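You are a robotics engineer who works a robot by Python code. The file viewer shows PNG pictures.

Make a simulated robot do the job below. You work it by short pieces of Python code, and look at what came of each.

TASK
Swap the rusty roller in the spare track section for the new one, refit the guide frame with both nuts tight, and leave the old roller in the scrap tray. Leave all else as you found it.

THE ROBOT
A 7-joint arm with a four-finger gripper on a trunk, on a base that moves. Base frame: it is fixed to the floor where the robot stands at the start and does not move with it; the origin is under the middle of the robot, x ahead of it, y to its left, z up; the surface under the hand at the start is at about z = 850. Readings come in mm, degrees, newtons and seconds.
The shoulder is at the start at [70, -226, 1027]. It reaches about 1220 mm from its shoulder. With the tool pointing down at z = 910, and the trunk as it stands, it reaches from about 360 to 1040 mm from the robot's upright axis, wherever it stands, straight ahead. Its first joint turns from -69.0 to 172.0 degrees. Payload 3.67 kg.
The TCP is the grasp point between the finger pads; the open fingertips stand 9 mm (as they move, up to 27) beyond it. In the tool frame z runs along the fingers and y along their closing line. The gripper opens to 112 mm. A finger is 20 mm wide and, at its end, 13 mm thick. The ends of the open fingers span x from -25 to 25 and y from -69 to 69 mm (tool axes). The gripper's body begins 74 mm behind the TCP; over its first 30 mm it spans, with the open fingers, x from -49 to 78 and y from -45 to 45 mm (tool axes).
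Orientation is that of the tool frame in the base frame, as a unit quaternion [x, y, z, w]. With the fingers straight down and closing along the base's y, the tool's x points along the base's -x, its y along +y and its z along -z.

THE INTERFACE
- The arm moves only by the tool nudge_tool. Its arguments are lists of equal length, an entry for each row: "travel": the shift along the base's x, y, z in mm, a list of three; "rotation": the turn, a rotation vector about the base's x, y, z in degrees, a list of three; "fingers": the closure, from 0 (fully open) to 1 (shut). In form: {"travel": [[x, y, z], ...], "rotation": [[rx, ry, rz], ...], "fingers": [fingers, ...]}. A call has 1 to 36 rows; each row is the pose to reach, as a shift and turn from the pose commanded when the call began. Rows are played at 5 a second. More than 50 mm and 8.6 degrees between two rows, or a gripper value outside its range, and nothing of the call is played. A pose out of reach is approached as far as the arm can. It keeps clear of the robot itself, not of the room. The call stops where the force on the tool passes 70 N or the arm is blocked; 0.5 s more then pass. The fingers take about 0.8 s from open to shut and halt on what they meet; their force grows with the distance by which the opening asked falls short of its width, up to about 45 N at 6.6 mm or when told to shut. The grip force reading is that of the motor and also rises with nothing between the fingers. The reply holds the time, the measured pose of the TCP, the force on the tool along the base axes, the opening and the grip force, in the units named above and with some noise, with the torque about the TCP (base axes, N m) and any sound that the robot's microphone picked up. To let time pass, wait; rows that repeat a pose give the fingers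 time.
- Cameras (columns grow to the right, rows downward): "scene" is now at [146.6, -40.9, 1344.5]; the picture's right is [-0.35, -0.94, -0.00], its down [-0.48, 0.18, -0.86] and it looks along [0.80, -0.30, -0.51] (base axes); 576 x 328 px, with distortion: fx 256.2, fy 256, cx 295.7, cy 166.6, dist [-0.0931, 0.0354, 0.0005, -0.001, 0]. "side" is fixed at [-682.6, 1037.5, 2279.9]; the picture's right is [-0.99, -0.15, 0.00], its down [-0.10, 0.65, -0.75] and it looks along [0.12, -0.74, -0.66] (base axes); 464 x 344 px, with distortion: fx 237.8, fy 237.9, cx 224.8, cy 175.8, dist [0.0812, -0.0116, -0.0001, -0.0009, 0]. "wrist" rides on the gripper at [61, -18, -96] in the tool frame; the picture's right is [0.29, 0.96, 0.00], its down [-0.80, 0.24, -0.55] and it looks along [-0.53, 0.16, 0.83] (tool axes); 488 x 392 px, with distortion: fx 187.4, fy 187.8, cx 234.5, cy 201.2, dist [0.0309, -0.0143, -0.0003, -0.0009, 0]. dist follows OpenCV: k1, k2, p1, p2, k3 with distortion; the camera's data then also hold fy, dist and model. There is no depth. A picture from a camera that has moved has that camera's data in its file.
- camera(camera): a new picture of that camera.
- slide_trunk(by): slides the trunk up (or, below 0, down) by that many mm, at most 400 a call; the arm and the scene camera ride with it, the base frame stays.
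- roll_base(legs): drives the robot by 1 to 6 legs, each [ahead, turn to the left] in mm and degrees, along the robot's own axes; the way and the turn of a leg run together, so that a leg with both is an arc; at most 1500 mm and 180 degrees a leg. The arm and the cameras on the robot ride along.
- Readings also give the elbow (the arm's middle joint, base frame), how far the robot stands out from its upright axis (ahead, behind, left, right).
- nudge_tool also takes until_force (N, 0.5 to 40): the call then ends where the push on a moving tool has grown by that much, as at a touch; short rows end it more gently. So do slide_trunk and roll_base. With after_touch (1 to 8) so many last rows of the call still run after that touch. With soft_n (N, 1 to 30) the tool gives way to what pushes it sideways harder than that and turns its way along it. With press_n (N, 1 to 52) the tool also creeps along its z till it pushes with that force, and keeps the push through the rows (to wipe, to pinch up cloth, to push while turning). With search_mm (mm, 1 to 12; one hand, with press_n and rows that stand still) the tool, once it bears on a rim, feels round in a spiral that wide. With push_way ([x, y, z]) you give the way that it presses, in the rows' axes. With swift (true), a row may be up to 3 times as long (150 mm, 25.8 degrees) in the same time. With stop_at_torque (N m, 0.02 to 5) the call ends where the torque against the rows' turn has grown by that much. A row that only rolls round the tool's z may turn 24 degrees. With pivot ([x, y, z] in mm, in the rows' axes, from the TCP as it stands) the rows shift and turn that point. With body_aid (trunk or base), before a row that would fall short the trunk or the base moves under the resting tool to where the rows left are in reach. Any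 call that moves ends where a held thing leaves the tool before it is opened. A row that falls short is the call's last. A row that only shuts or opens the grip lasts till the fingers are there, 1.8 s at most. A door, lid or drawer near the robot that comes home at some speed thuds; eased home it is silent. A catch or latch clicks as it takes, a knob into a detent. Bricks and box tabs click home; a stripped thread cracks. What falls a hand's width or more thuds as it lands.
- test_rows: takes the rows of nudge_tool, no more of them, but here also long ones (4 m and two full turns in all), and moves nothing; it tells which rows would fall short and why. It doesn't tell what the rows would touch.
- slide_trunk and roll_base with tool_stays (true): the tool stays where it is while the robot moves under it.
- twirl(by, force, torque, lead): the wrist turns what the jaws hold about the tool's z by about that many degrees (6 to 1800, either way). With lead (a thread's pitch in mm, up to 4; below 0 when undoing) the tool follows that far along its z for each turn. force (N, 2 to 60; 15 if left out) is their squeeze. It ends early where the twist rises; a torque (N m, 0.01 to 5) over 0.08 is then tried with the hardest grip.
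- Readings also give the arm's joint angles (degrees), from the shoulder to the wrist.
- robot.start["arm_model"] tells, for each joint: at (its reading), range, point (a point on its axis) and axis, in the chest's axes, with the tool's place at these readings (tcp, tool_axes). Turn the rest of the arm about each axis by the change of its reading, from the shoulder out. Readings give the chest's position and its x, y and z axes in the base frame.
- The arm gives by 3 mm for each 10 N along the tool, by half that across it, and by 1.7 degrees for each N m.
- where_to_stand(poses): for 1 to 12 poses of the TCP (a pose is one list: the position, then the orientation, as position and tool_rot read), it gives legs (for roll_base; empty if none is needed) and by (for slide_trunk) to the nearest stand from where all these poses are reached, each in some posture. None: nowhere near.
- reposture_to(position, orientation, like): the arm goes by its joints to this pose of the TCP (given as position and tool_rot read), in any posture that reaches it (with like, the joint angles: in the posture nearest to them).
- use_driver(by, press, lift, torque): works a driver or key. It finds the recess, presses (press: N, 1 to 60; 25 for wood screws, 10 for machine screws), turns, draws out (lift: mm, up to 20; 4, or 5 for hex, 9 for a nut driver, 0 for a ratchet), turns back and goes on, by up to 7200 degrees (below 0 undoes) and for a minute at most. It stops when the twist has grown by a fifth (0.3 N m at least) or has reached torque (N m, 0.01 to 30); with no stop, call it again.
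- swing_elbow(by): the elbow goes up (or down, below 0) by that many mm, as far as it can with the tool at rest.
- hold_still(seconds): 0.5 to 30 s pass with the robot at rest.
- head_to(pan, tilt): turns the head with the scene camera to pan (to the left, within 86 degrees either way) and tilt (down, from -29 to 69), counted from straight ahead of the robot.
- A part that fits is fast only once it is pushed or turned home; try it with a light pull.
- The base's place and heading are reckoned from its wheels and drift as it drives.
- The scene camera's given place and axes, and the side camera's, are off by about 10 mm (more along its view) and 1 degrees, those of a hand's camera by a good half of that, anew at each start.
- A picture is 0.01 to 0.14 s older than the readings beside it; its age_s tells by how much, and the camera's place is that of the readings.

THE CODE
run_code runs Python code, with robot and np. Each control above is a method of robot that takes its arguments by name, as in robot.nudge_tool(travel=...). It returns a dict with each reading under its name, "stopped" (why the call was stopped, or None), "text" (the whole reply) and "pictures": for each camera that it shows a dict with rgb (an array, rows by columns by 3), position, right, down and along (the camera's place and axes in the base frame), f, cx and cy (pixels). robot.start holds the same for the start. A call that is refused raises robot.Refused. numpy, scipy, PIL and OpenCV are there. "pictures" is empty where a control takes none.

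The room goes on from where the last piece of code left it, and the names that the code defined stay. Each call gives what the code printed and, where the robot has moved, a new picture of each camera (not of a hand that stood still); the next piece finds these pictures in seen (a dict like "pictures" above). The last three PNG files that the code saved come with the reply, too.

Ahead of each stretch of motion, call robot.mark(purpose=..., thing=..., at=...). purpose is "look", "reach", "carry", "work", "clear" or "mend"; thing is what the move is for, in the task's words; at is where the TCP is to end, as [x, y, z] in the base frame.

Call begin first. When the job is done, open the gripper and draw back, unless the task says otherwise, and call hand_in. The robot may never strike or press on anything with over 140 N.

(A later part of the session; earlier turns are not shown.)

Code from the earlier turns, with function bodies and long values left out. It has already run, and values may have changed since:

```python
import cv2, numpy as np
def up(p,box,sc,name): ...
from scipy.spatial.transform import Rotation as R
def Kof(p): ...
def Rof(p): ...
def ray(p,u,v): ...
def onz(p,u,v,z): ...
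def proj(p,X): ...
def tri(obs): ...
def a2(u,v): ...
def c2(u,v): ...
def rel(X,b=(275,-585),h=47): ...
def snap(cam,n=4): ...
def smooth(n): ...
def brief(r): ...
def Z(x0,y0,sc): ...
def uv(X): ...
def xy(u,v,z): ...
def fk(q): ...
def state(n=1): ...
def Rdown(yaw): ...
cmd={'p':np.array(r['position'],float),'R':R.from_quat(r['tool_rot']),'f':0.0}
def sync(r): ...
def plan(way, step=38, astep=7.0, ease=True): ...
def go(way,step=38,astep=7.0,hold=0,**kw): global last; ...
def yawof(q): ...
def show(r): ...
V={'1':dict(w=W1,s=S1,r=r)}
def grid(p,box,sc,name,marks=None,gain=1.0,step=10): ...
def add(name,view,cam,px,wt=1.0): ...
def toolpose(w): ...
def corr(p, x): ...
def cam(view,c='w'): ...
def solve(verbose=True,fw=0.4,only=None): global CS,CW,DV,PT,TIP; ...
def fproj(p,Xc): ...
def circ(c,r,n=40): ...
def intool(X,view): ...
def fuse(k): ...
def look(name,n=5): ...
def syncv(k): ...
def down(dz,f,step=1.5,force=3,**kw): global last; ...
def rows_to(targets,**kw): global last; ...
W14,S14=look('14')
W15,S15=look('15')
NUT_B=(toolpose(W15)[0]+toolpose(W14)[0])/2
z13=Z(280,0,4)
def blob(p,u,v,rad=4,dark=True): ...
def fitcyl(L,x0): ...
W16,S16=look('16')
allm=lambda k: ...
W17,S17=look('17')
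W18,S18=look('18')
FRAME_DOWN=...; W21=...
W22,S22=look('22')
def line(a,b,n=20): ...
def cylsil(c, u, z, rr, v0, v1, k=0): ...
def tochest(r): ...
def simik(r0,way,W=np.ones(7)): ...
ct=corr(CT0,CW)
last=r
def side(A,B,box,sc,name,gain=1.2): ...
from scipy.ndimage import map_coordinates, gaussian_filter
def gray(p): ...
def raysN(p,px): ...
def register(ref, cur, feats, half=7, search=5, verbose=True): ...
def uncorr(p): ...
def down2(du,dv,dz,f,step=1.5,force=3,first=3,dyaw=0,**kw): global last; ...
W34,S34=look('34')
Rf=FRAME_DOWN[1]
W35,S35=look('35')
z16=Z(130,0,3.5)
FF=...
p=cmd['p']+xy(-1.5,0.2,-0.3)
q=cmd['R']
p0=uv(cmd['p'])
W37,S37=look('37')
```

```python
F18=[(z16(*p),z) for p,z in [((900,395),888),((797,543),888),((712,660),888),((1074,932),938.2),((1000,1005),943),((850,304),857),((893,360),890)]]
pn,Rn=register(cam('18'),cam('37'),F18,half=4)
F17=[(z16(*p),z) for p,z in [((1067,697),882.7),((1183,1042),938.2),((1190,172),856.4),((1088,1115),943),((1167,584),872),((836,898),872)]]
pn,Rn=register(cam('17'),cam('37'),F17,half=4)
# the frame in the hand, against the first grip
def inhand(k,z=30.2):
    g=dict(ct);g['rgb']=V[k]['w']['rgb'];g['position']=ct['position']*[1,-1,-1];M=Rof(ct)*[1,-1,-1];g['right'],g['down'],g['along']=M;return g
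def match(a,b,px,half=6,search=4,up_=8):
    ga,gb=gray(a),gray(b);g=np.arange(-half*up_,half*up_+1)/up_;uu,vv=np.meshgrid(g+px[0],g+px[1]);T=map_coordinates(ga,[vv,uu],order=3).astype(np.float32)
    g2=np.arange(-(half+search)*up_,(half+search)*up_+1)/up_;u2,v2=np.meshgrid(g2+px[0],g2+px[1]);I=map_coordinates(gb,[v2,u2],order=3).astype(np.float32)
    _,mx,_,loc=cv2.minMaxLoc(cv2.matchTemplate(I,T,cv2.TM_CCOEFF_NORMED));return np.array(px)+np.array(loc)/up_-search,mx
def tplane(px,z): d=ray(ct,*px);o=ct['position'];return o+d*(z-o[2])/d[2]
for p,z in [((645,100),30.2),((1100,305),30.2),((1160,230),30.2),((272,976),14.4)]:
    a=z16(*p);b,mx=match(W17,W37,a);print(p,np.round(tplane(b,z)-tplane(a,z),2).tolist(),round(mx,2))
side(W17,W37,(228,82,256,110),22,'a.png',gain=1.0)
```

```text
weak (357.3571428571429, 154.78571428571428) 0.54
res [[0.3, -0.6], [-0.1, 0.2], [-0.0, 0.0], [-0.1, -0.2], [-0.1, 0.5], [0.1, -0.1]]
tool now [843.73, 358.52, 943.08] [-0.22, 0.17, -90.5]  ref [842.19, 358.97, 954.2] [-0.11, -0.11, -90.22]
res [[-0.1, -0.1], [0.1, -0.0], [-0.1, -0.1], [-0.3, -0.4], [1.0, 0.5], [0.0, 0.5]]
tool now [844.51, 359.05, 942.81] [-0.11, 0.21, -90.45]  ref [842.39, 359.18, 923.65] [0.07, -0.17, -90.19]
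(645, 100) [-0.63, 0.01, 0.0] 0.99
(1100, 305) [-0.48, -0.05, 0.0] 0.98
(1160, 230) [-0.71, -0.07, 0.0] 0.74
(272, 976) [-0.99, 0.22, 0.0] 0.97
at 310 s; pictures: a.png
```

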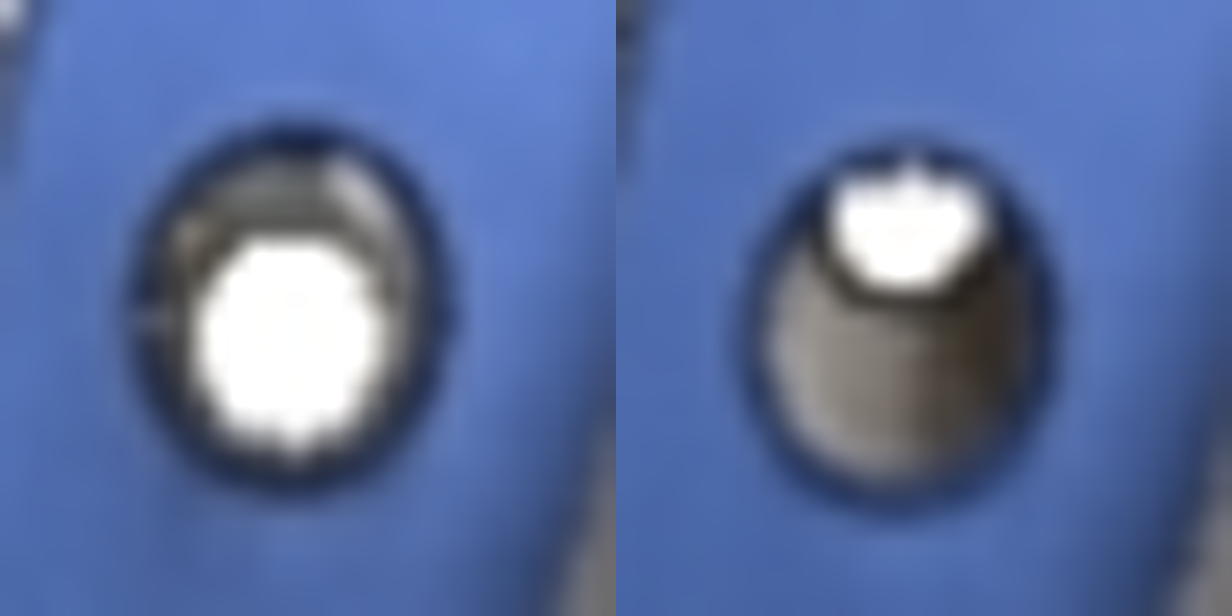

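```python
zz=Z(228,82,22)
h37=tplane(zz(895-616,330),30.2);s37=tplane(zz(905-616,222),943.2-905);print('hole',h37,'stud',s37,'stud-hole (tool x,y)',(s37-h37)[:2])
h17=tplane(zz(293,305),30.2);s17=tplane(zz(290,343),923.65-905);print('hole',h17,'stud',s17,(s17-h17)[:2])
grid(W16,(228,82,256,110),22,'a.png')
for k in ('16','17','18','37'):
    c=cam(k);print(k,np.round(yawof(R.from_matrix(toolpose(V[k]['w'])[1])),2).tolist())
# rail direction in tool axes (its inner top edge)
for k in('17','37'):
    a=tplane(z16(668,20),14.4);b=tplane(z16(290,975),14.4);print(a,b)
```

```text
hole [ 53.6 -15.5  30.2] stud [ 55.6 -15.5  38.2] stud-hole (tool x,y) [ 2. -0.]
hole [ 54.3 -15.3  30.2] stud [ 54.3 -15.8  18.6] [ 0.  -0.5]
16 [0.16, -0.18, -89.65]
17 [0.07, -0.17, -90.19]
18 [-0.11, -0.11, -90.22]
37 [-0.14, 0.12, -90.41]
[95.7  5.4 14.4] [-100.3    5.4   14.4]
[95.7  5.4 14.4] [-100.3    5.4   14.4]
at 310 s; pictures: a.png
```

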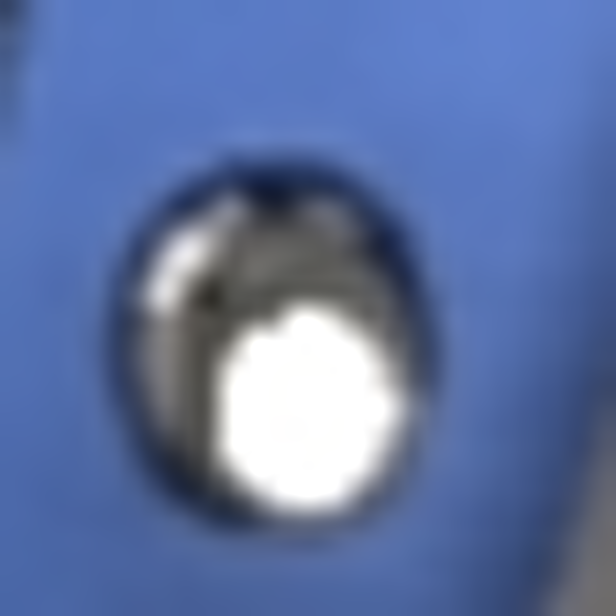

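```python
p=cmd['p']+xy(-2.3,0.3,-2.2);q=R.from_euler('z',0.4,degrees=True)*cmd['R']
r=rows_to([((cmd['p']+p)/2,q,1),(p,q,1),(p,q,1)])
W38,S38=look('38')
pn,Rn=register(cam('37'),cam('38'),[(z16(*p),z) for p,z in [((945,397),888),((833,553),888),((740,678),888),((1014,651),882.7),((1124,966),938.2),((1112,165),856.4),((1040,1040),943)]],half=4)
side(W37,W38,(228,82,256,110),22,'a.png',gain=1.0)
```

```text
{'t': 310.4, 'position': [852.4, -332.0, 941.5], 'tool_rot': [0.377, 0.926, 0.001, 0.0], 'force': [-0.1, 0.4, -2.6], 'wrist_torque': [-0.1, 0.12, -0.01], 'finger_gap': 12.1, 'grasp_force': 44.8, 'joint angles': [165.1, 7.2, 1.4, 127.4, -12.0, -38.2, 100.7], 'stopped': None}
["joints allow a turn about the tool's z of: [100.0, -320.0]"]
uv [841.3 359.2 941.5] rot [  0.1   0.  -89.9] cmd [839.2 358.3 941.8] elbow uv [ 890.6   36.3 1516.6] trunk [-476.0, 364.0]
res [[-0.0, 0.4], [-0.3, -0.0], [0.2, -0.2], [0.1, -0.1], [-0.0, 0.0], [-0.0, -0.1], [0.0, 0.1]]
tool now [841.59, 359.65, 941.43] [0.1, 0.02, -89.84]  ref [844.25, 358.88, 943.9] [-0.14, 0.12, -90.41]
at 310 s; pictures: scene, wrist, side, a.png
```

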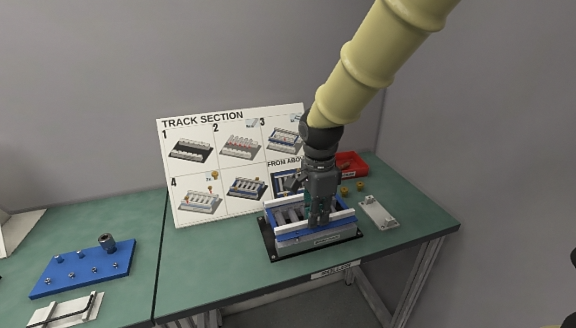

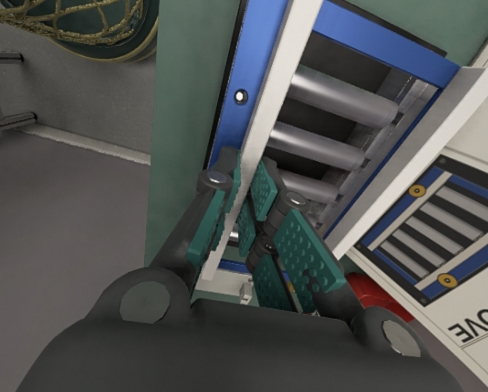

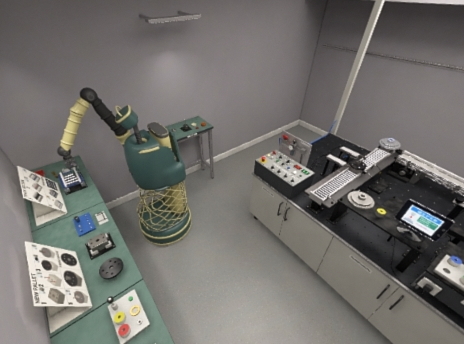

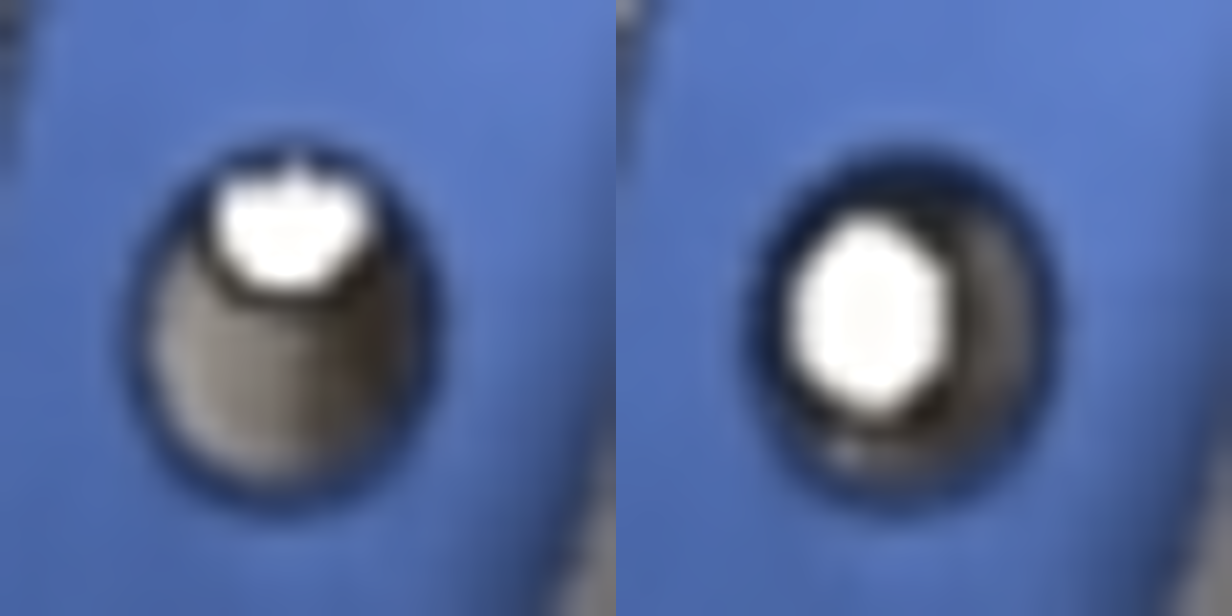

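```python
s38=tplane(zz(868-616,312),941-905);h38=tplane(zz(900-616,332),30.2);print((s38-h38)[:2])
r=down2(0.25,-0.4,22,1.0,step=1.3,force=5,first=2,dyaw=-0.1)
W39,S39=look('39')
pn,Rn=register(cam('17'),cam('39'),F17,half=4)
side(W17,W39,(170,0,488,300),2.2,'a.png')
side(W17,W39,(228,82,256,110),22,'b.png',gain=1.0)
```

```text
[-0.2 -0.6]
{'t': 313.9, 'position': [850.7, -332.6, 923.0], 'tool_rot': [0.379, 0.926, 0.001, 0.0], 'force': [0.4, 0.5, -1.7], 'wrist_torque': [-0.05, 0.1, -0.01], 'finger_gap': 12.1, 'grasp_force': 44.7, 'joint angles': [163.5, 6.9, 1.1, 128.2, -11.9, -35.7, 100.7], 'stopped': "stopped in row 15: the force on the tool changed by as much as was asked; the commanded pose now lies on the row's line, as far along as the tool got"}
["joints allow a turn about the tool's z of: [100.0, -320.0]", "stopped in row 15: the force on the tool changed by as much as was asked; the commanded pose now lies on the row's line, as far along as the tool got"]
uv [840.5 357.6 923. ] rot [  0.1   0.  -90.1] cmd [839.4 357.9 923. ] elbow uv [ 890.7   52.6 1513.3] trunk [-477.0, 363.0]
res [[0.0, 0.1], [-0.0, -0.0], [-0.0, 0.1], [0.0, -0.0], [0.0, -0.2], [-0.1, 0.1]]
tool now [840.62, 358.06, 923.36] [0.11, 0.03, -90.07]  ref [842.39, 359.18, 923.65] [0.07, -0.17, -90.19]
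at 314 s; pictures: scene, wrist, side, a.png, b.png
```

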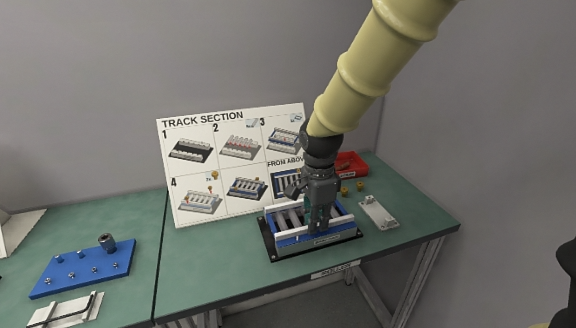

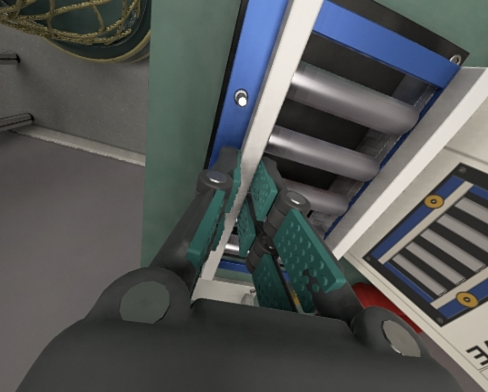

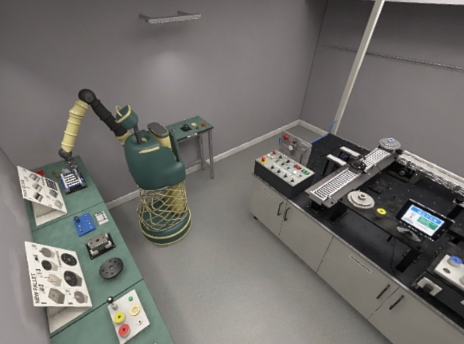

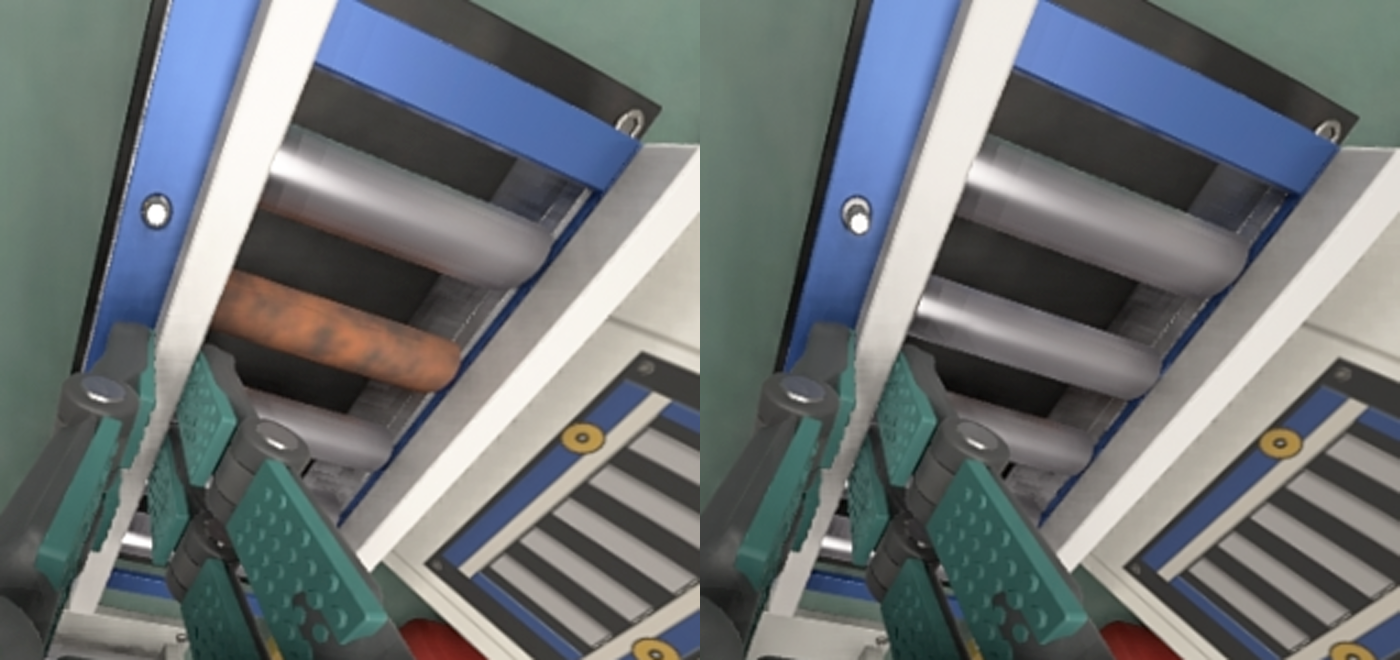

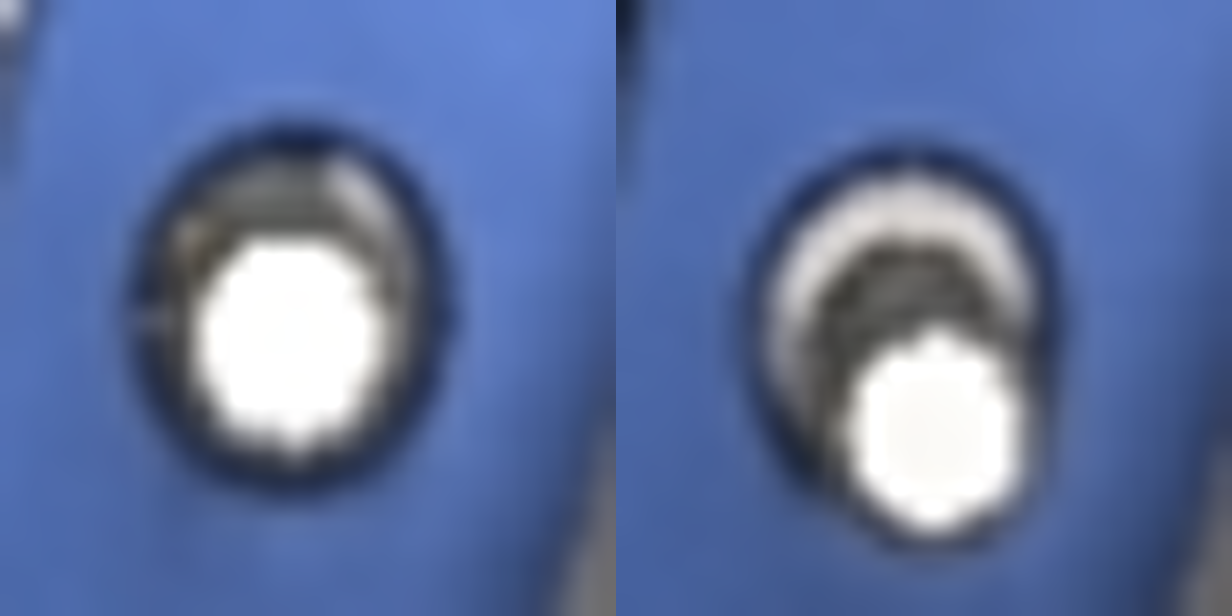

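```python
p=cmd['p'].copy();q=cmd['R']
robot.mark(purpose='clear',thing='guide frame',at=list(map(float,p)))
r=rows_to([(p,q,0.9),(p,q,0.84),(p,q,0.75)])
W40,S40=look('40')
nb=uv(NUT_B);print(nb)
way=[(p+[0,0,30],q,0.74),(xy(860,372,970),Rdown(-78),0.72),(xy(985,487,962),Rdown(2),0.67),(xy(nb[0]-1,nb[1]-0.5,928),Rdown(19),0.66),(xy(nb[0]-1,nb[1]-0.5,894),Rdown(20),0.66)]
for o in simik(last,[w[:2] for w in way]+[(xy(896,475,970),Rdown(75)),(xy(896,475,940),Rdown(90))]): print(o)
robot.mark(purpose='reach',thing='back nut',at=list(map(float,NUT_B)))
r=go(way,step=22,astep=6.8,hold=1)
W41,S41=look('41');print(uv(toolpose(W41)[0]),yawof(R.from_matrix(toolpose(W41)[1])))
print(blob(W15,238.5,191.5,7),blob(W41,238.5,191.5,7))
side(W15,W41,(120,40,400,300),2.5,'a.png')
```

```text
{'t': 315.3, 'position': [851.5, -331.6, 924.5], 'tool_rot': [0.379, 0.926, 0.002, -0.001], 'force': [0.2, 0.4, -0.4], 'wrist_torque': [-0.02, 0.01, -0.03], 'finger_gap': 27.8, 'grasp_force': 0.1, 'joint angles': [163.5, 7.0, 1.0, 128.1, -11.9, -35.8, 100.6], 'stopped': None}
['mean force: [0.01, -0.03, -0.37]', "joints allow a turn about the tool's z of: [100.0, -320.0]"]
uv [840.4 358.8 924.5] rot [  0.2   0.2 -90.1] cmd [839.4 357.9 923. ] elbow uv [ 888.3   52.8 1510.7] trunk [-477.0, 363.0]
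[1000.2  503.6  894.1]
(array([ 892.5,   28.5, 1521.5]), array([166.1,   7.1,   1.4, 127.1, -11.5, -39.6, 100.4]))
(array([ 931.1,   24.3, 1516.8]), array([166.6,  11.5,   1.6, 124.6, -16.9, -43.3,  91.3]))
(array([1132.1,   82.4, 1398.7]), array([155.8,  36.7,  11.1, 106.7, -44.9, -60.3,  21.4]))
(array([1155.3,  102.4, 1365.7]), array([151.3,  40.2,  13.7, 104.9, -49.8, -60.5,   6. ]))
(array([1156.4,  116. , 1354.5]), array([148.9,  40.4,  13.3, 105.7, -51.4, -57.5,   6. ]))
(array([1161.3,  108.3, 1355.4]), array([149.4,  42. ,  28.6, 110.3, -54.2, -67.5, -35.3]))
(array([1172.5,  120.7, 1333.9]), array([146.2,  43.8,  30.3, 111.4, -57.9, -66.7, -48.1]))
{'t': 320.1, 'position': [1067.4, -340.1, 895.4], 'tool_rot': [-0.542, 0.84, 0.002, -0.002], 'force': [-0.6, 0.0, -0.3], 'wrist_torque': [-0.01, -0.03, 0.04], 'finger_gap': 38.0, 'grasp_force': 0.0, 'joint angles': [149.0, 40.1, 13.0, 105.3, -50.5, -57.5, 5.0], 'stopped': None}
["joints allow a turn about the tool's z of: [240.0, -190.0]"]
uv [1000.6  503.8  895.4] rot [ 0.1  0.3 20.1] cmd [999.2 503.1 894. ] elbow uv [1156.6  116.1 1352.6] trunk [-477.0, 363.0]
[1000.3  503.2  894.8] [ 0.1  0.3 20.1]
[238.9 191.6] [239.8 190.7]
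at 320 s; pictures: scene, wrist, side, a.png
```

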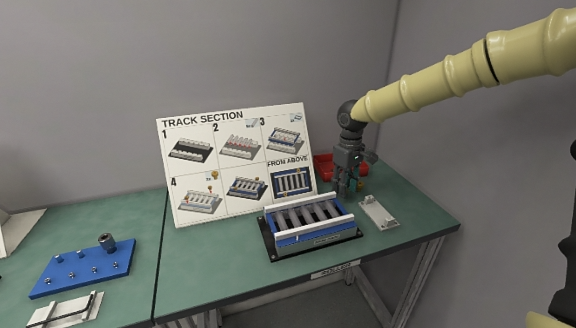

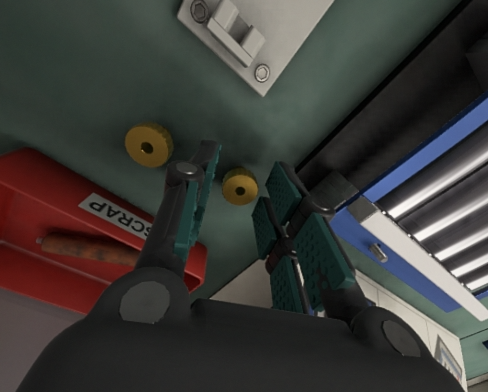

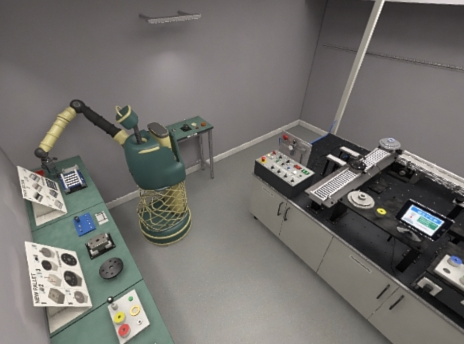

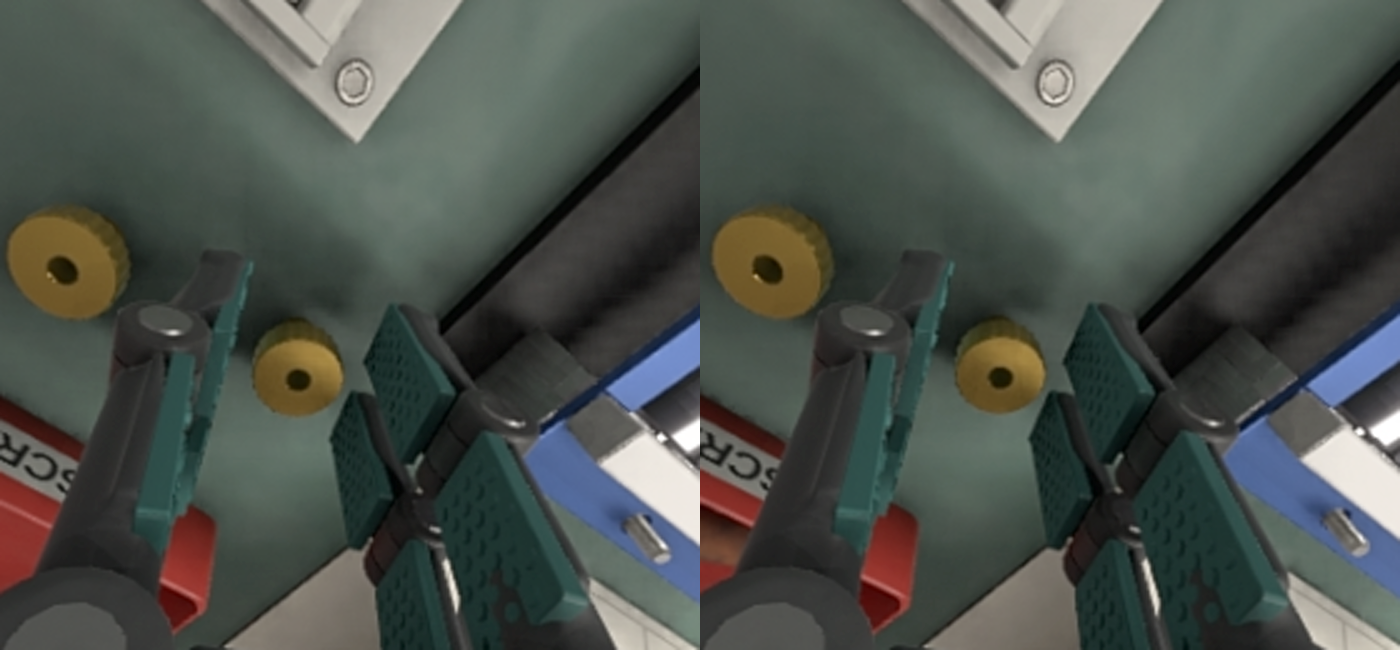

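```python
p=cmd['p']+xy(-1.0,-0.4,-1.2);q=cmd['R']
r=rows_to([(p,q,0.70),(p,q,0.75),(p,q,0.8),(p,q,1),(p,q,1)])
W42,S42=look('42');print(blob(W42,238.5,191.5,7),blob(W14,238.5,191.5,7))
robot.mark(purpose='carry',thing='back nut',at=list(map(float,xy(895.6,475.5,942))))
p0=uv(p)
r=go([(xy(p0[0],p0[1],945),q,1),(xy(980,498,975),q,1),(xy(910,478,980),q,1),(xy(894.4,474.8,972),q,1),(xy(894.4,474.8,965),q,1)],step=20,hold=2)
W43,S43=look('43');print(uv(toolpose(W43)[0]),yawof(R.from_matrix(toolpose(W43)[1])),blob(W43,238.5,191.5,7))
grid(W43,(130,20,420,290),4,'a.png',allm('43'),gain=1.2)
st2=xy(895.6,475.5,905)
grid(W43,(210,140,270,215),14,'b.png',[proj(cam('43'),circ(st2,3)),proj(cam('43'),circ(st2-[0,0,11.5],3))],gain=1.2)
```

```text
{'t': 321.8, 'position': [1068.1, -338.5, 892.7], 'tool_rot': [-0.543, 0.84, 0.002, 0.001], 'force': [0.7, -0.2, 0.0], 'wrist_torque': [0.0, 0.01, 0.01], 'finger_gap': 23.6, 'grasp_force': 42.5, 'joint angles': [149.0, 39.8, 12.9, 105.6, -50.8, -57.0, 5.5], 'stopped': None}
['mean force: [-0.13, 0.24, 0.11]', "joints allow a turn about the tool's z of: [240.0, -190.0]"]
uv [1000.   505.5  892.7] rot [ 0.3 -0.  20.2] cmd [998.2 502.7 892.8] elbow uv [1153.1  115.1 1354.8] trunk [-477.0, 363.0]
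[238.4 191.5] [238.2 191.6]
{'t': 324.6, 'position': [971.6, -288.0, 966.1], 'tool_rot': [-0.543, 0.84, 0.002, 0.001], 'force': [0.9, -0.6, -1.0], 'wrist_torque': [-0.01, -0.01, 0.0], 'finger_gap': 23.6, 'grasp_force': 41.8, 'joint angles': [153.7, 34.1, 19.1, 110.6, -45.7, -59.8, 13.2], 'stopped': None}
['mean force: [0.06, -0.02, -0.16]', "joints allow a turn about the tool's z of: [220.0, -200.0]"]
uv [895.7 474.  966.1] rot [ 0.3 -0.  20.2] cmd [894.4 474.8 965. ] elbow uv [1104.6   98.6 1406.6] trunk [-477.0, 363.0]
[894.9 473.9 966.4] [ 0.2 -0.1 20.1] [238.7 191.8]
at 325 s; pictures: scene, wrist, side, a.png, b.png
```

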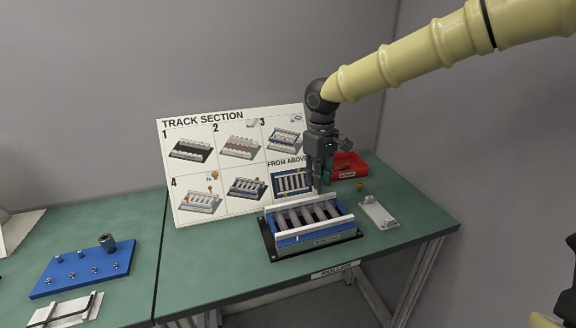

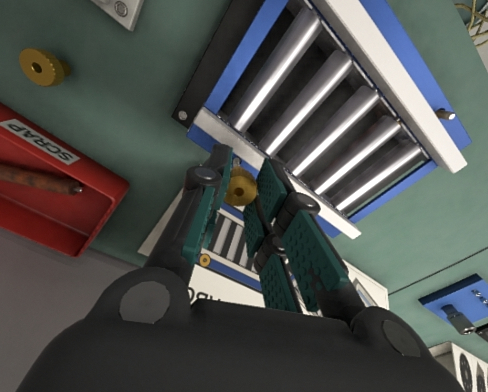

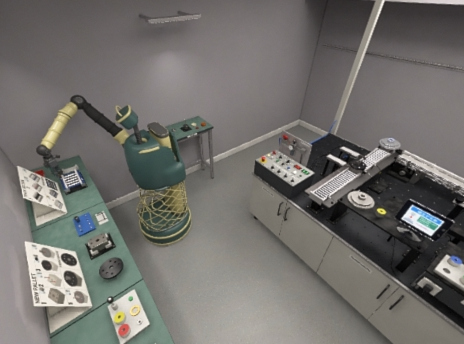

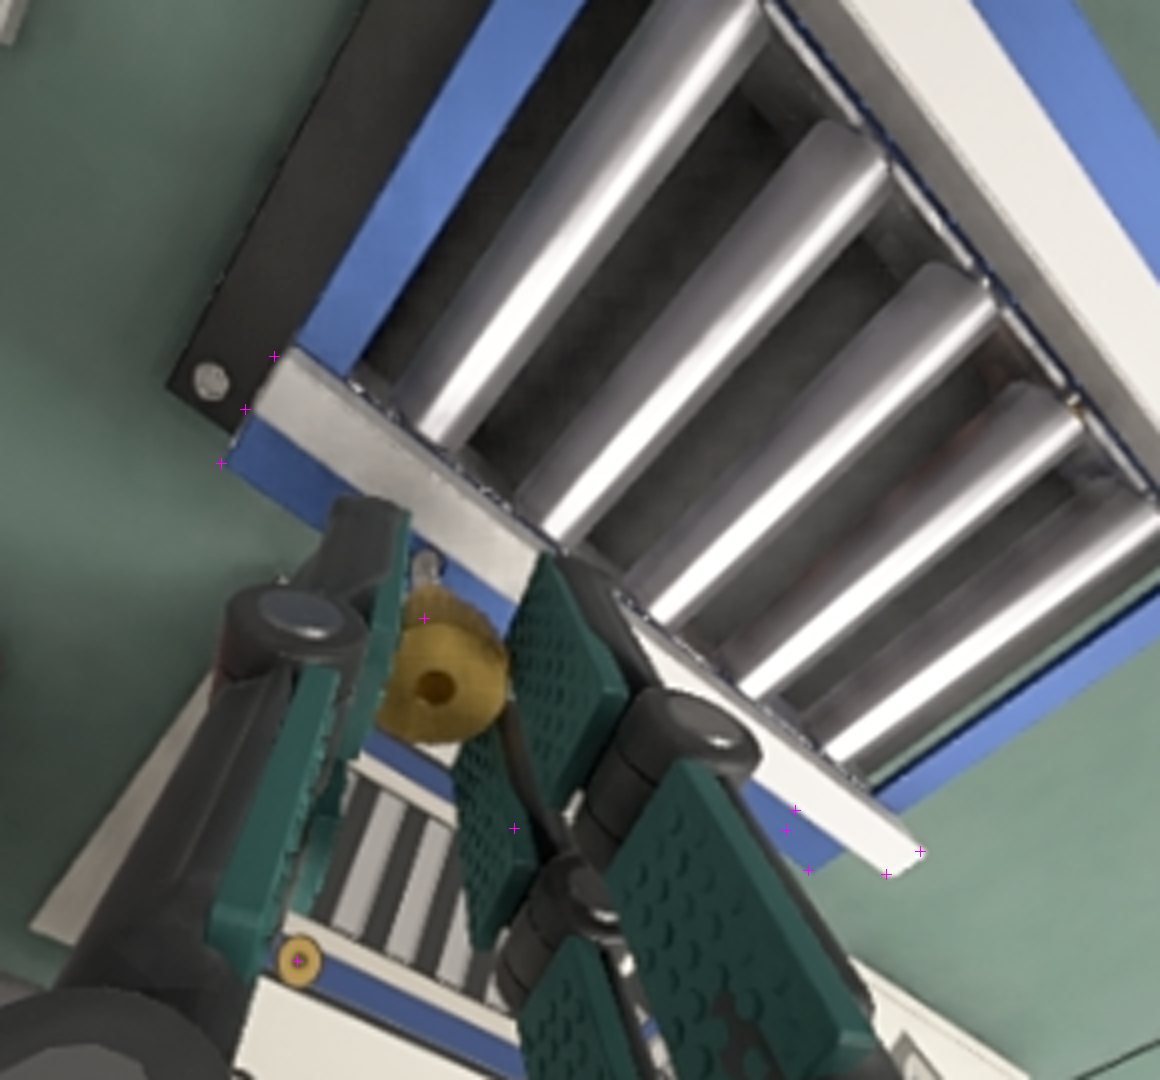

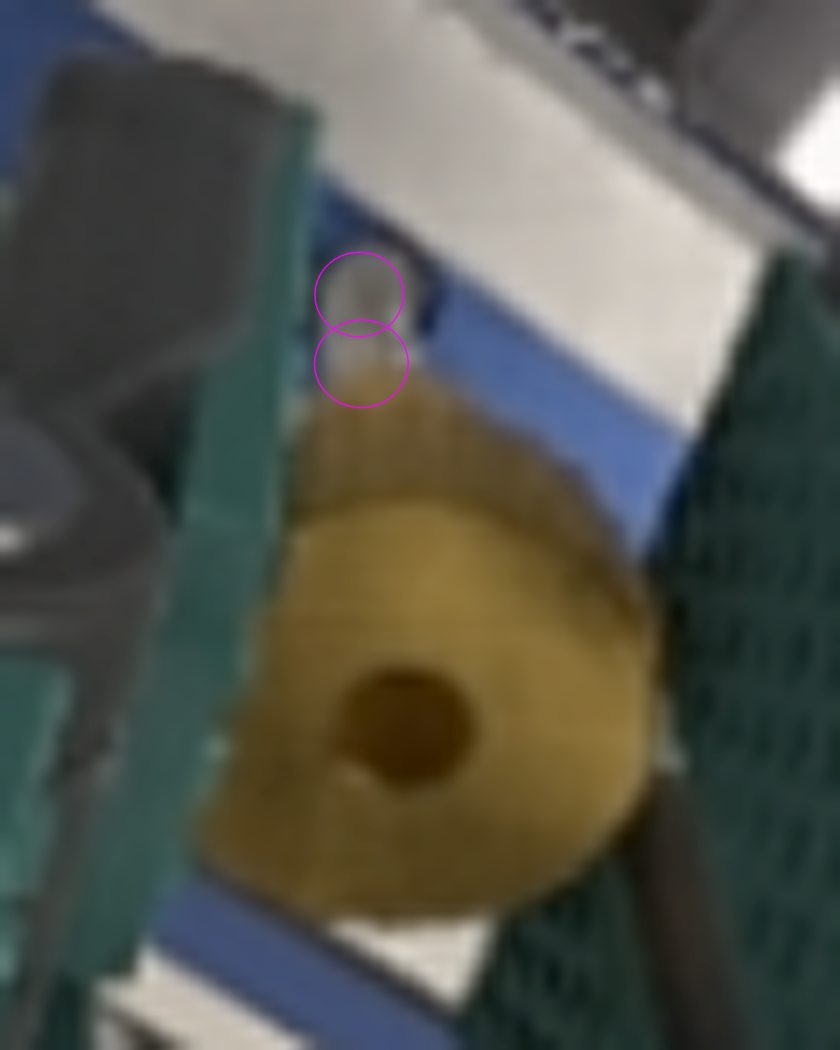

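```python
zq=Z(210,140,14)
tp,Rt=toolpose(W43)
sb_=tplane(zq(368,290),tp[2]-893.5);nt=tplane(zq(407,727),14.3);print('stud foot',sb_,'nut top',nt)
d=Rt@(sb_-np.array([nt[0],nt[1],43.0]));print('shift uv',uv(d))
# cross-check with fixed points
c=cam('43');z43=Z(130,20,4)
print(uv(onz(c,*z43(299,961),938.2)),uv(PT['cardnutB']))
print('screwBR',uv(onz(c,*z43(211,381),859.4)),uv(onz(cam('13'),*z13(57,727),859.4)))
b=blob(W43,37.5,67,5);print('nutA',uv(onz(c,*b,878.8)),uv(PT['nutA']))
print('crscrewB',uv(onz(c,121.5,9,858.6)),uv(PT['crscrewB']))
for k in('6','7','12','13','14'):
    b=blob(V[k]['w'],238.3,191.6,7);print(k,b,tplane(b,14.3))
```

```text
stud foot [-0.5 -0.8 72.9] nut top [ 0.7 -0.1 14.3]
shift uv [  0.2   1.5 -29.9]
[868.1 564.  938.2] [868.6 564.2 938.2]
screwBR [957.2 479.9 859.4] [957.2 479.7 859.4]
nutA [1061.7  512.4  878.8] [1062.4  512.5  878.8]
crscrewB [1029.3  441.9  858.6] [1030.3  442.2  858.6]
6 [237.4 192.4] [-0.3 -0.6 14.3]
7 [238.2 192.4] [-0.1 -0.1 14.3]
12 [239.  190.2] [ 1.8 -0.1 14.3]
13 [238.2 191.7] [ 0.5 -0.3 14.3]
14 [238.2 191.6] [ 0.5 -0.3 14.3]
at 325 s; pictures: none, as the robot has not moved
```

```python
r=down2(0.2,1.2,28,1.0,step=1.6,force=4,first=3)
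W44,S44=look('44');print(uv(toolpose(W44)[0]),yawof(R.from_matrix(toolpose(W44)[1])),blob(W44,238.5,191.5,7))
grid(W44,(130,20,420,290),4,'a.png',allm('44'),gain=1.2)
```

```text
{'t': 328.7, 'position': [973.2, -286.3, 940.2], 'tool_rot': [-0.543, 0.84, 0.002, 0.0], 'force': [-2.7, 0.3, 0.0], 'wrist_torque': [-0.06, 0.05, -0.02], 'finger_gap': 23.6, 'grasp_force': 42.0, 'joint angles': [152.0, 33.6, 18.2, 111.2, -46.6, -57.2, 13.5], 'stopped': "stopped in row 18: the force on the tool changed by as much as was asked; the commanded pose now lies on the row's line, as far along as the tool got"}
["joints allow a turn about the tool's z of: [220.0, -200.0]", "stopped in row 18: the force on the tool changed by as much as was asked; the commanded pose now lies on the row's line, as far along as the tool got"]
uv [895.6 476.4 940.2] rot [ 0.2  0.1 20.2] cmd [894.6 476.  940.2] elbow uv [1103.7  113.7 1402.2] trunk [-477.0, 363.0]
[894.9 476.2 940.6] [ 0.2  0.  20.2] [238.2 191.7]
at 329 s; pictures: scene, wrist, side, a.png
```

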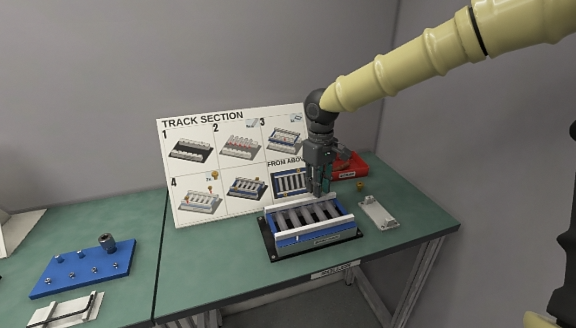

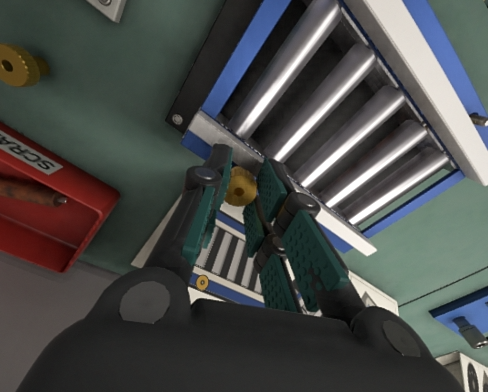

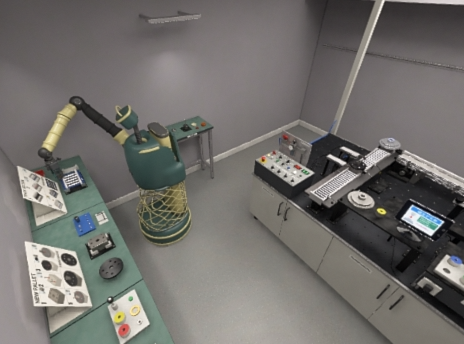

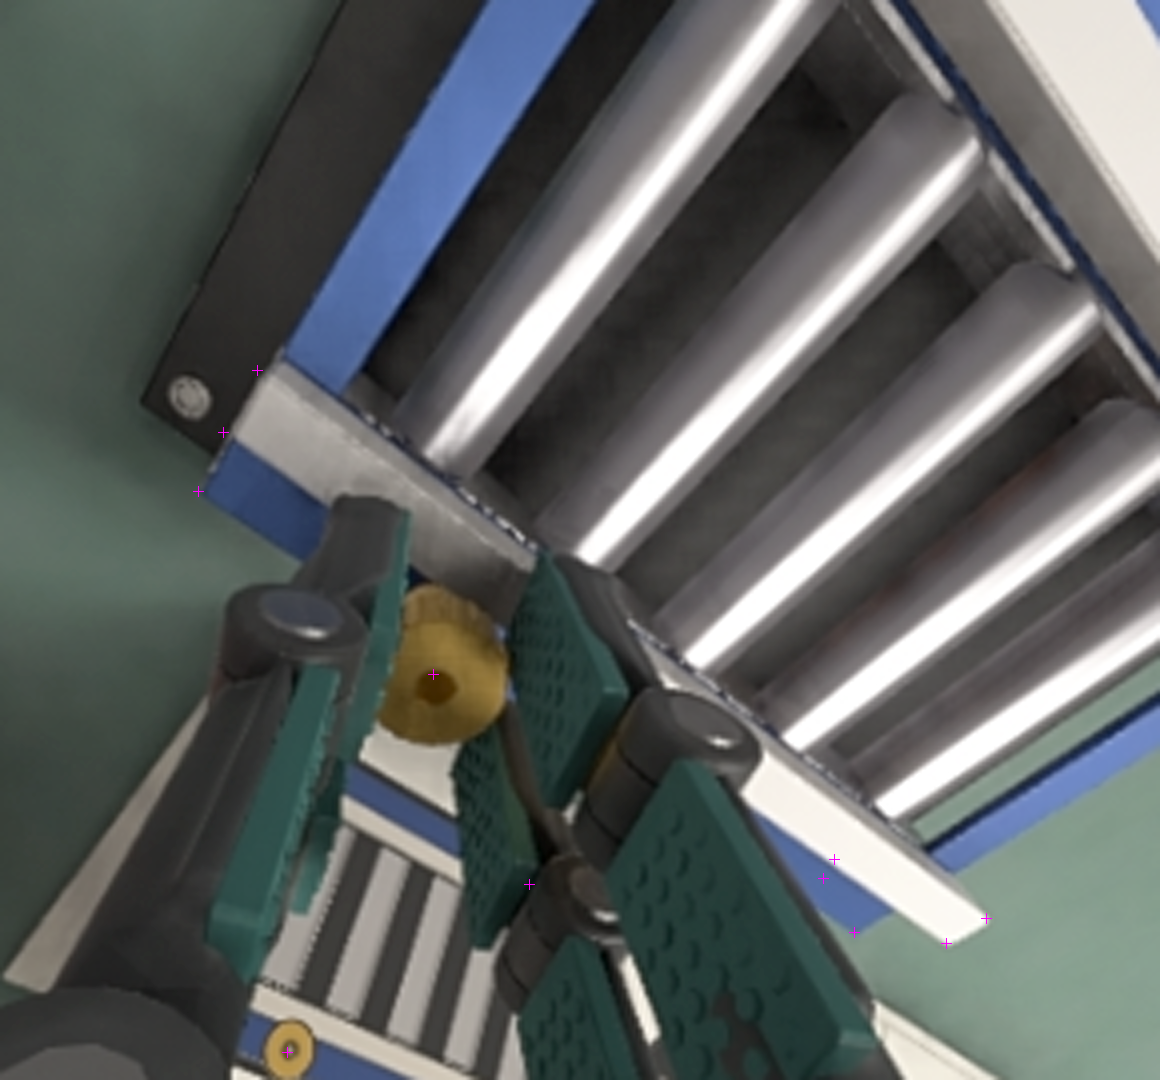

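```python
robot.mark(purpose='work',thing='back nut',at=list(map(float,xy(895.6,475.5,937))))
r=robot.twirl(by=1800,force=15,torque=0.8,lead=1.0);last=r;print(r['text']);print(uv(r['position']),yawof(R.from_quat(r['tool_rot'])),uv(r['elbow']))
W45,S45=look('45')
b=blob(W45,238.5,191.5,7);print(b)
def nuth(k,b,c):
    cc=cam(k);d=ray(cc,*b);o=cc['position'];t=((c-o)[:2]@d[:2])/(d[:2]@d[:2]);return uv(o+d*t)
print(nuth('45',b,PT['nut2']))
grid(W45,(130,20,420,290),4,'a.png',allm('45'),gain=1.2)
```

```text
t: 394.8
position: [972.7, -286.4, 937.6]
tool_rot: [0.926, 0.377, 0.0, -0.003]
force: [0.0, 0.1, -0.4]
mean force: [0.41, -0.01, -0.14]
wrist_torque: [-0.01, -0.01, 0.0]
finger_gap: 35.3
grasp_force: 0.1
joint angles: [150.4, -14.4, -21.4, 111.4, 31.1, -48.5, 148.9]
elbow: [606.1, -392.5, 1453.8]
trunk travel left (down, up): [-477.0, 363.0]
robot x, y, heading: [293.0, -582.3, 47.3]
stands out: [764.0, 280.0, 300.0, 370.0]
chest position: [291.6, -580.6, 1028.0]
chest axes: [[0.6759, 0.737, -0.0002], [-0.737, 0.6759, 0.0001], [0.0002, 0.0, 1.0]]
head pan, tilt: [-20.5, 30.8]
fingers rolled: 1100.0
strokes: 7
[895.4 475.9 937.6] [  0.2  -0.5 178.7] [ 707.7  143.6 1453.8]
[238.8 192.6]
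[895.9 475.6 924. ]
at 395 s; pictures: scene, wrist, side, a.png
```

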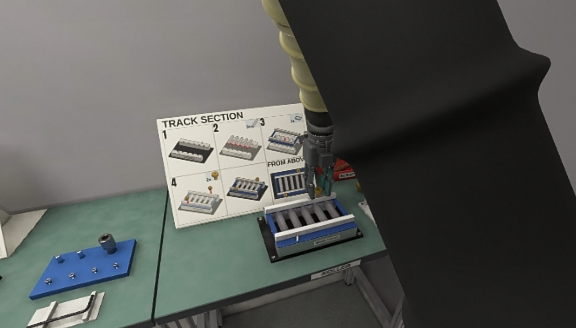

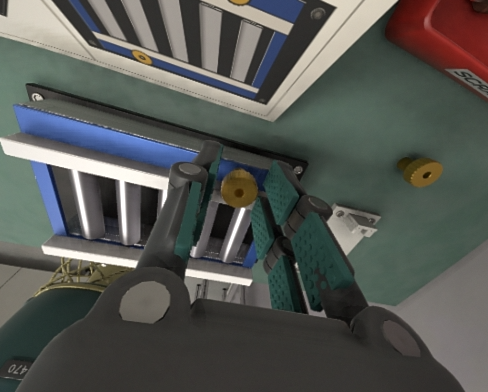

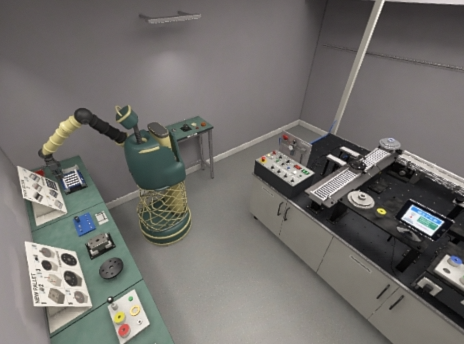

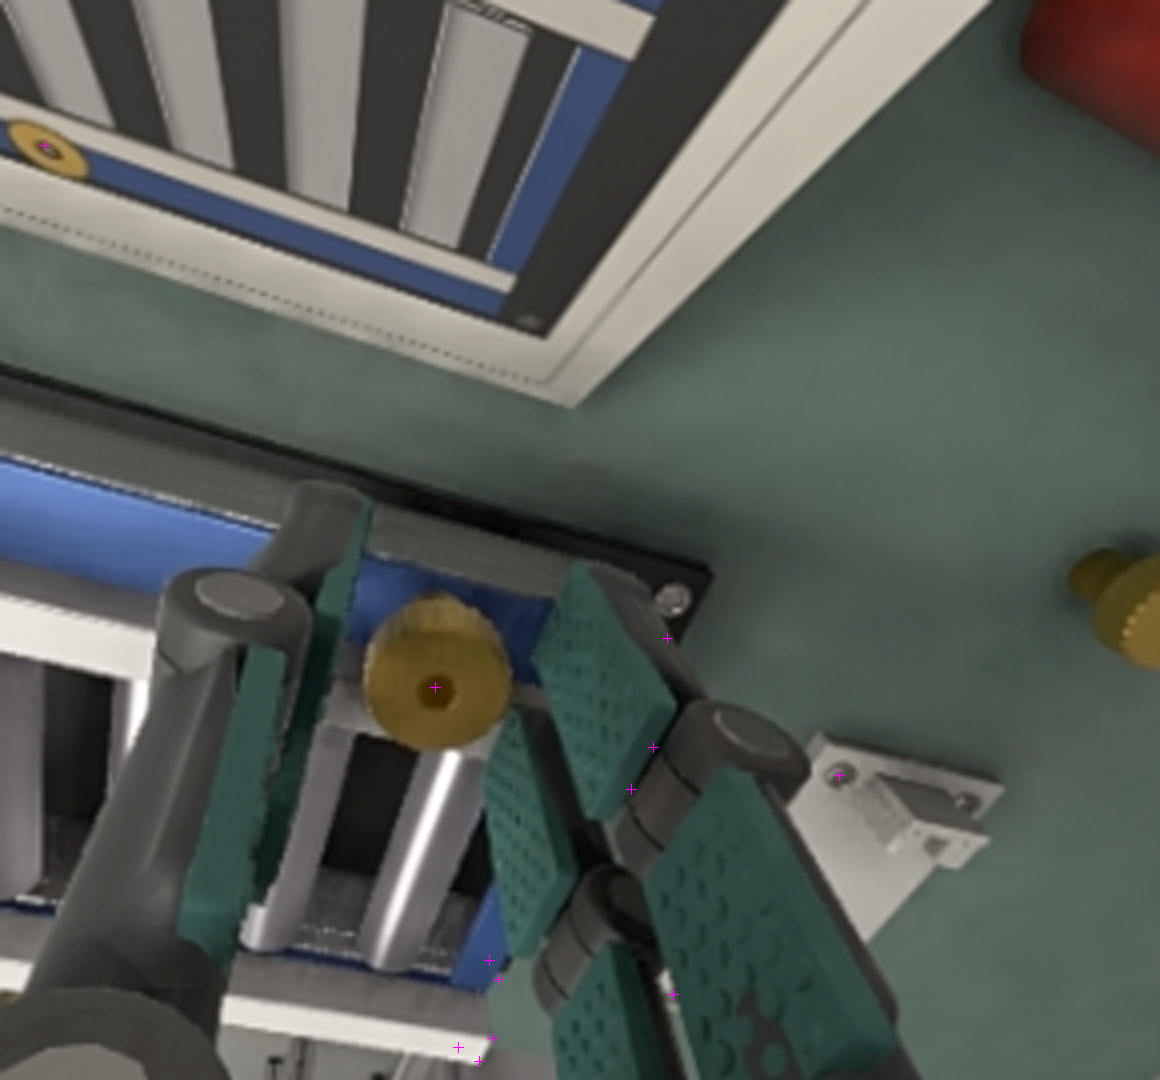

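```python
syncv('45');cmd['f']=0.68
p=xy(895.6,475.6,939.2)
r=rows_to([(p,Rdown(y),0.68) for y in (-175,-161,-141,-121,-101,-81,-61,-41,-23,-11,-5)])
r=robot.twirl(by=1080,force=15,torque=0.8,lead=1.0);last=r;print(r['text']);print(uv(r['position']),yawof(R.from_quat(r['tool_rot'])),uv(r['elbow']))
W46,S46=look('46')
b=blob(W46,238.5,190.5,7);print(b,nuth('46',b,PT['nut2']))
grid(W46,(130,20,420,290),4,'a.png',allm('46'),gain=1.2)
```

```text
{'t': 397.5, 'position': [973.1, -285.2, 938.3], 'tool_rot': [-0.348, 0.937, 0.0, 0.002], 'force': [-0.2, 0.6, -0.1], 'wrist_torque': [-0.01, -0.01, 0.02], 'finger_gap': 35.3, 'grasp_force': 0.0, 'joint angles': [154.7, 22.7, 8.3, 111.4, -32.7, -49.2, 27.3], 'stopped': None}
["joints allow a turn about the tool's z of: [170.0, -220.0]"]
uv [894.8 477.1 938.3] rot [ 0.1 -0.2 -4.9] cmd [895.6 475.6 939.2] elbow uv [1018.6  111.7 1446.8] trunk [-477.0, 363.0]
t: 441.6
position: [971.9, -285.0, 938.3]
tool_rot: [0.407, 0.914, 0.0, -0.003]
force: [0.6, 0.5, -0.3]
mean force: [0.49, -0.18, -0.15]
wrist_torque: [0.0, 0.01, 0.0]
finger_gap: 36.0
grasp_force: 0.0
joint angles: [155.0, 4.9, -5.7, 111.3, -2.4, -43.4, 89.9]
elbow: [706.9, -523.7, 1483.1]
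trunk travel left (down, up): [-478.0, 362.0]
robot x, y, heading: [293.0, -582.3, 47.3]
stands out: [736.0, 280.0, 300.0, 353.0]
chest position: [291.8, -580.8, 1027.9]
chest axes: [[0.6759, 0.737, -0.0002], [-0.737, 0.6759, 0.0004], [0.0004, -0.0001, 1.0]]
head pan, tilt: [-20.5, 30.8]
fingers rolled: 437.0
strokes: 6
stopped: it turns too hard, or the strokes slip, at about 0.57 N m
[893.8 476.4 938.3] [ -0.1   0.4 -93.6] [ 871.5  120.4 1483.1]
[237.8 191.8] [895.5 476.  921.9]
at 442 s; pictures: scene, wrist, side, a.png
```

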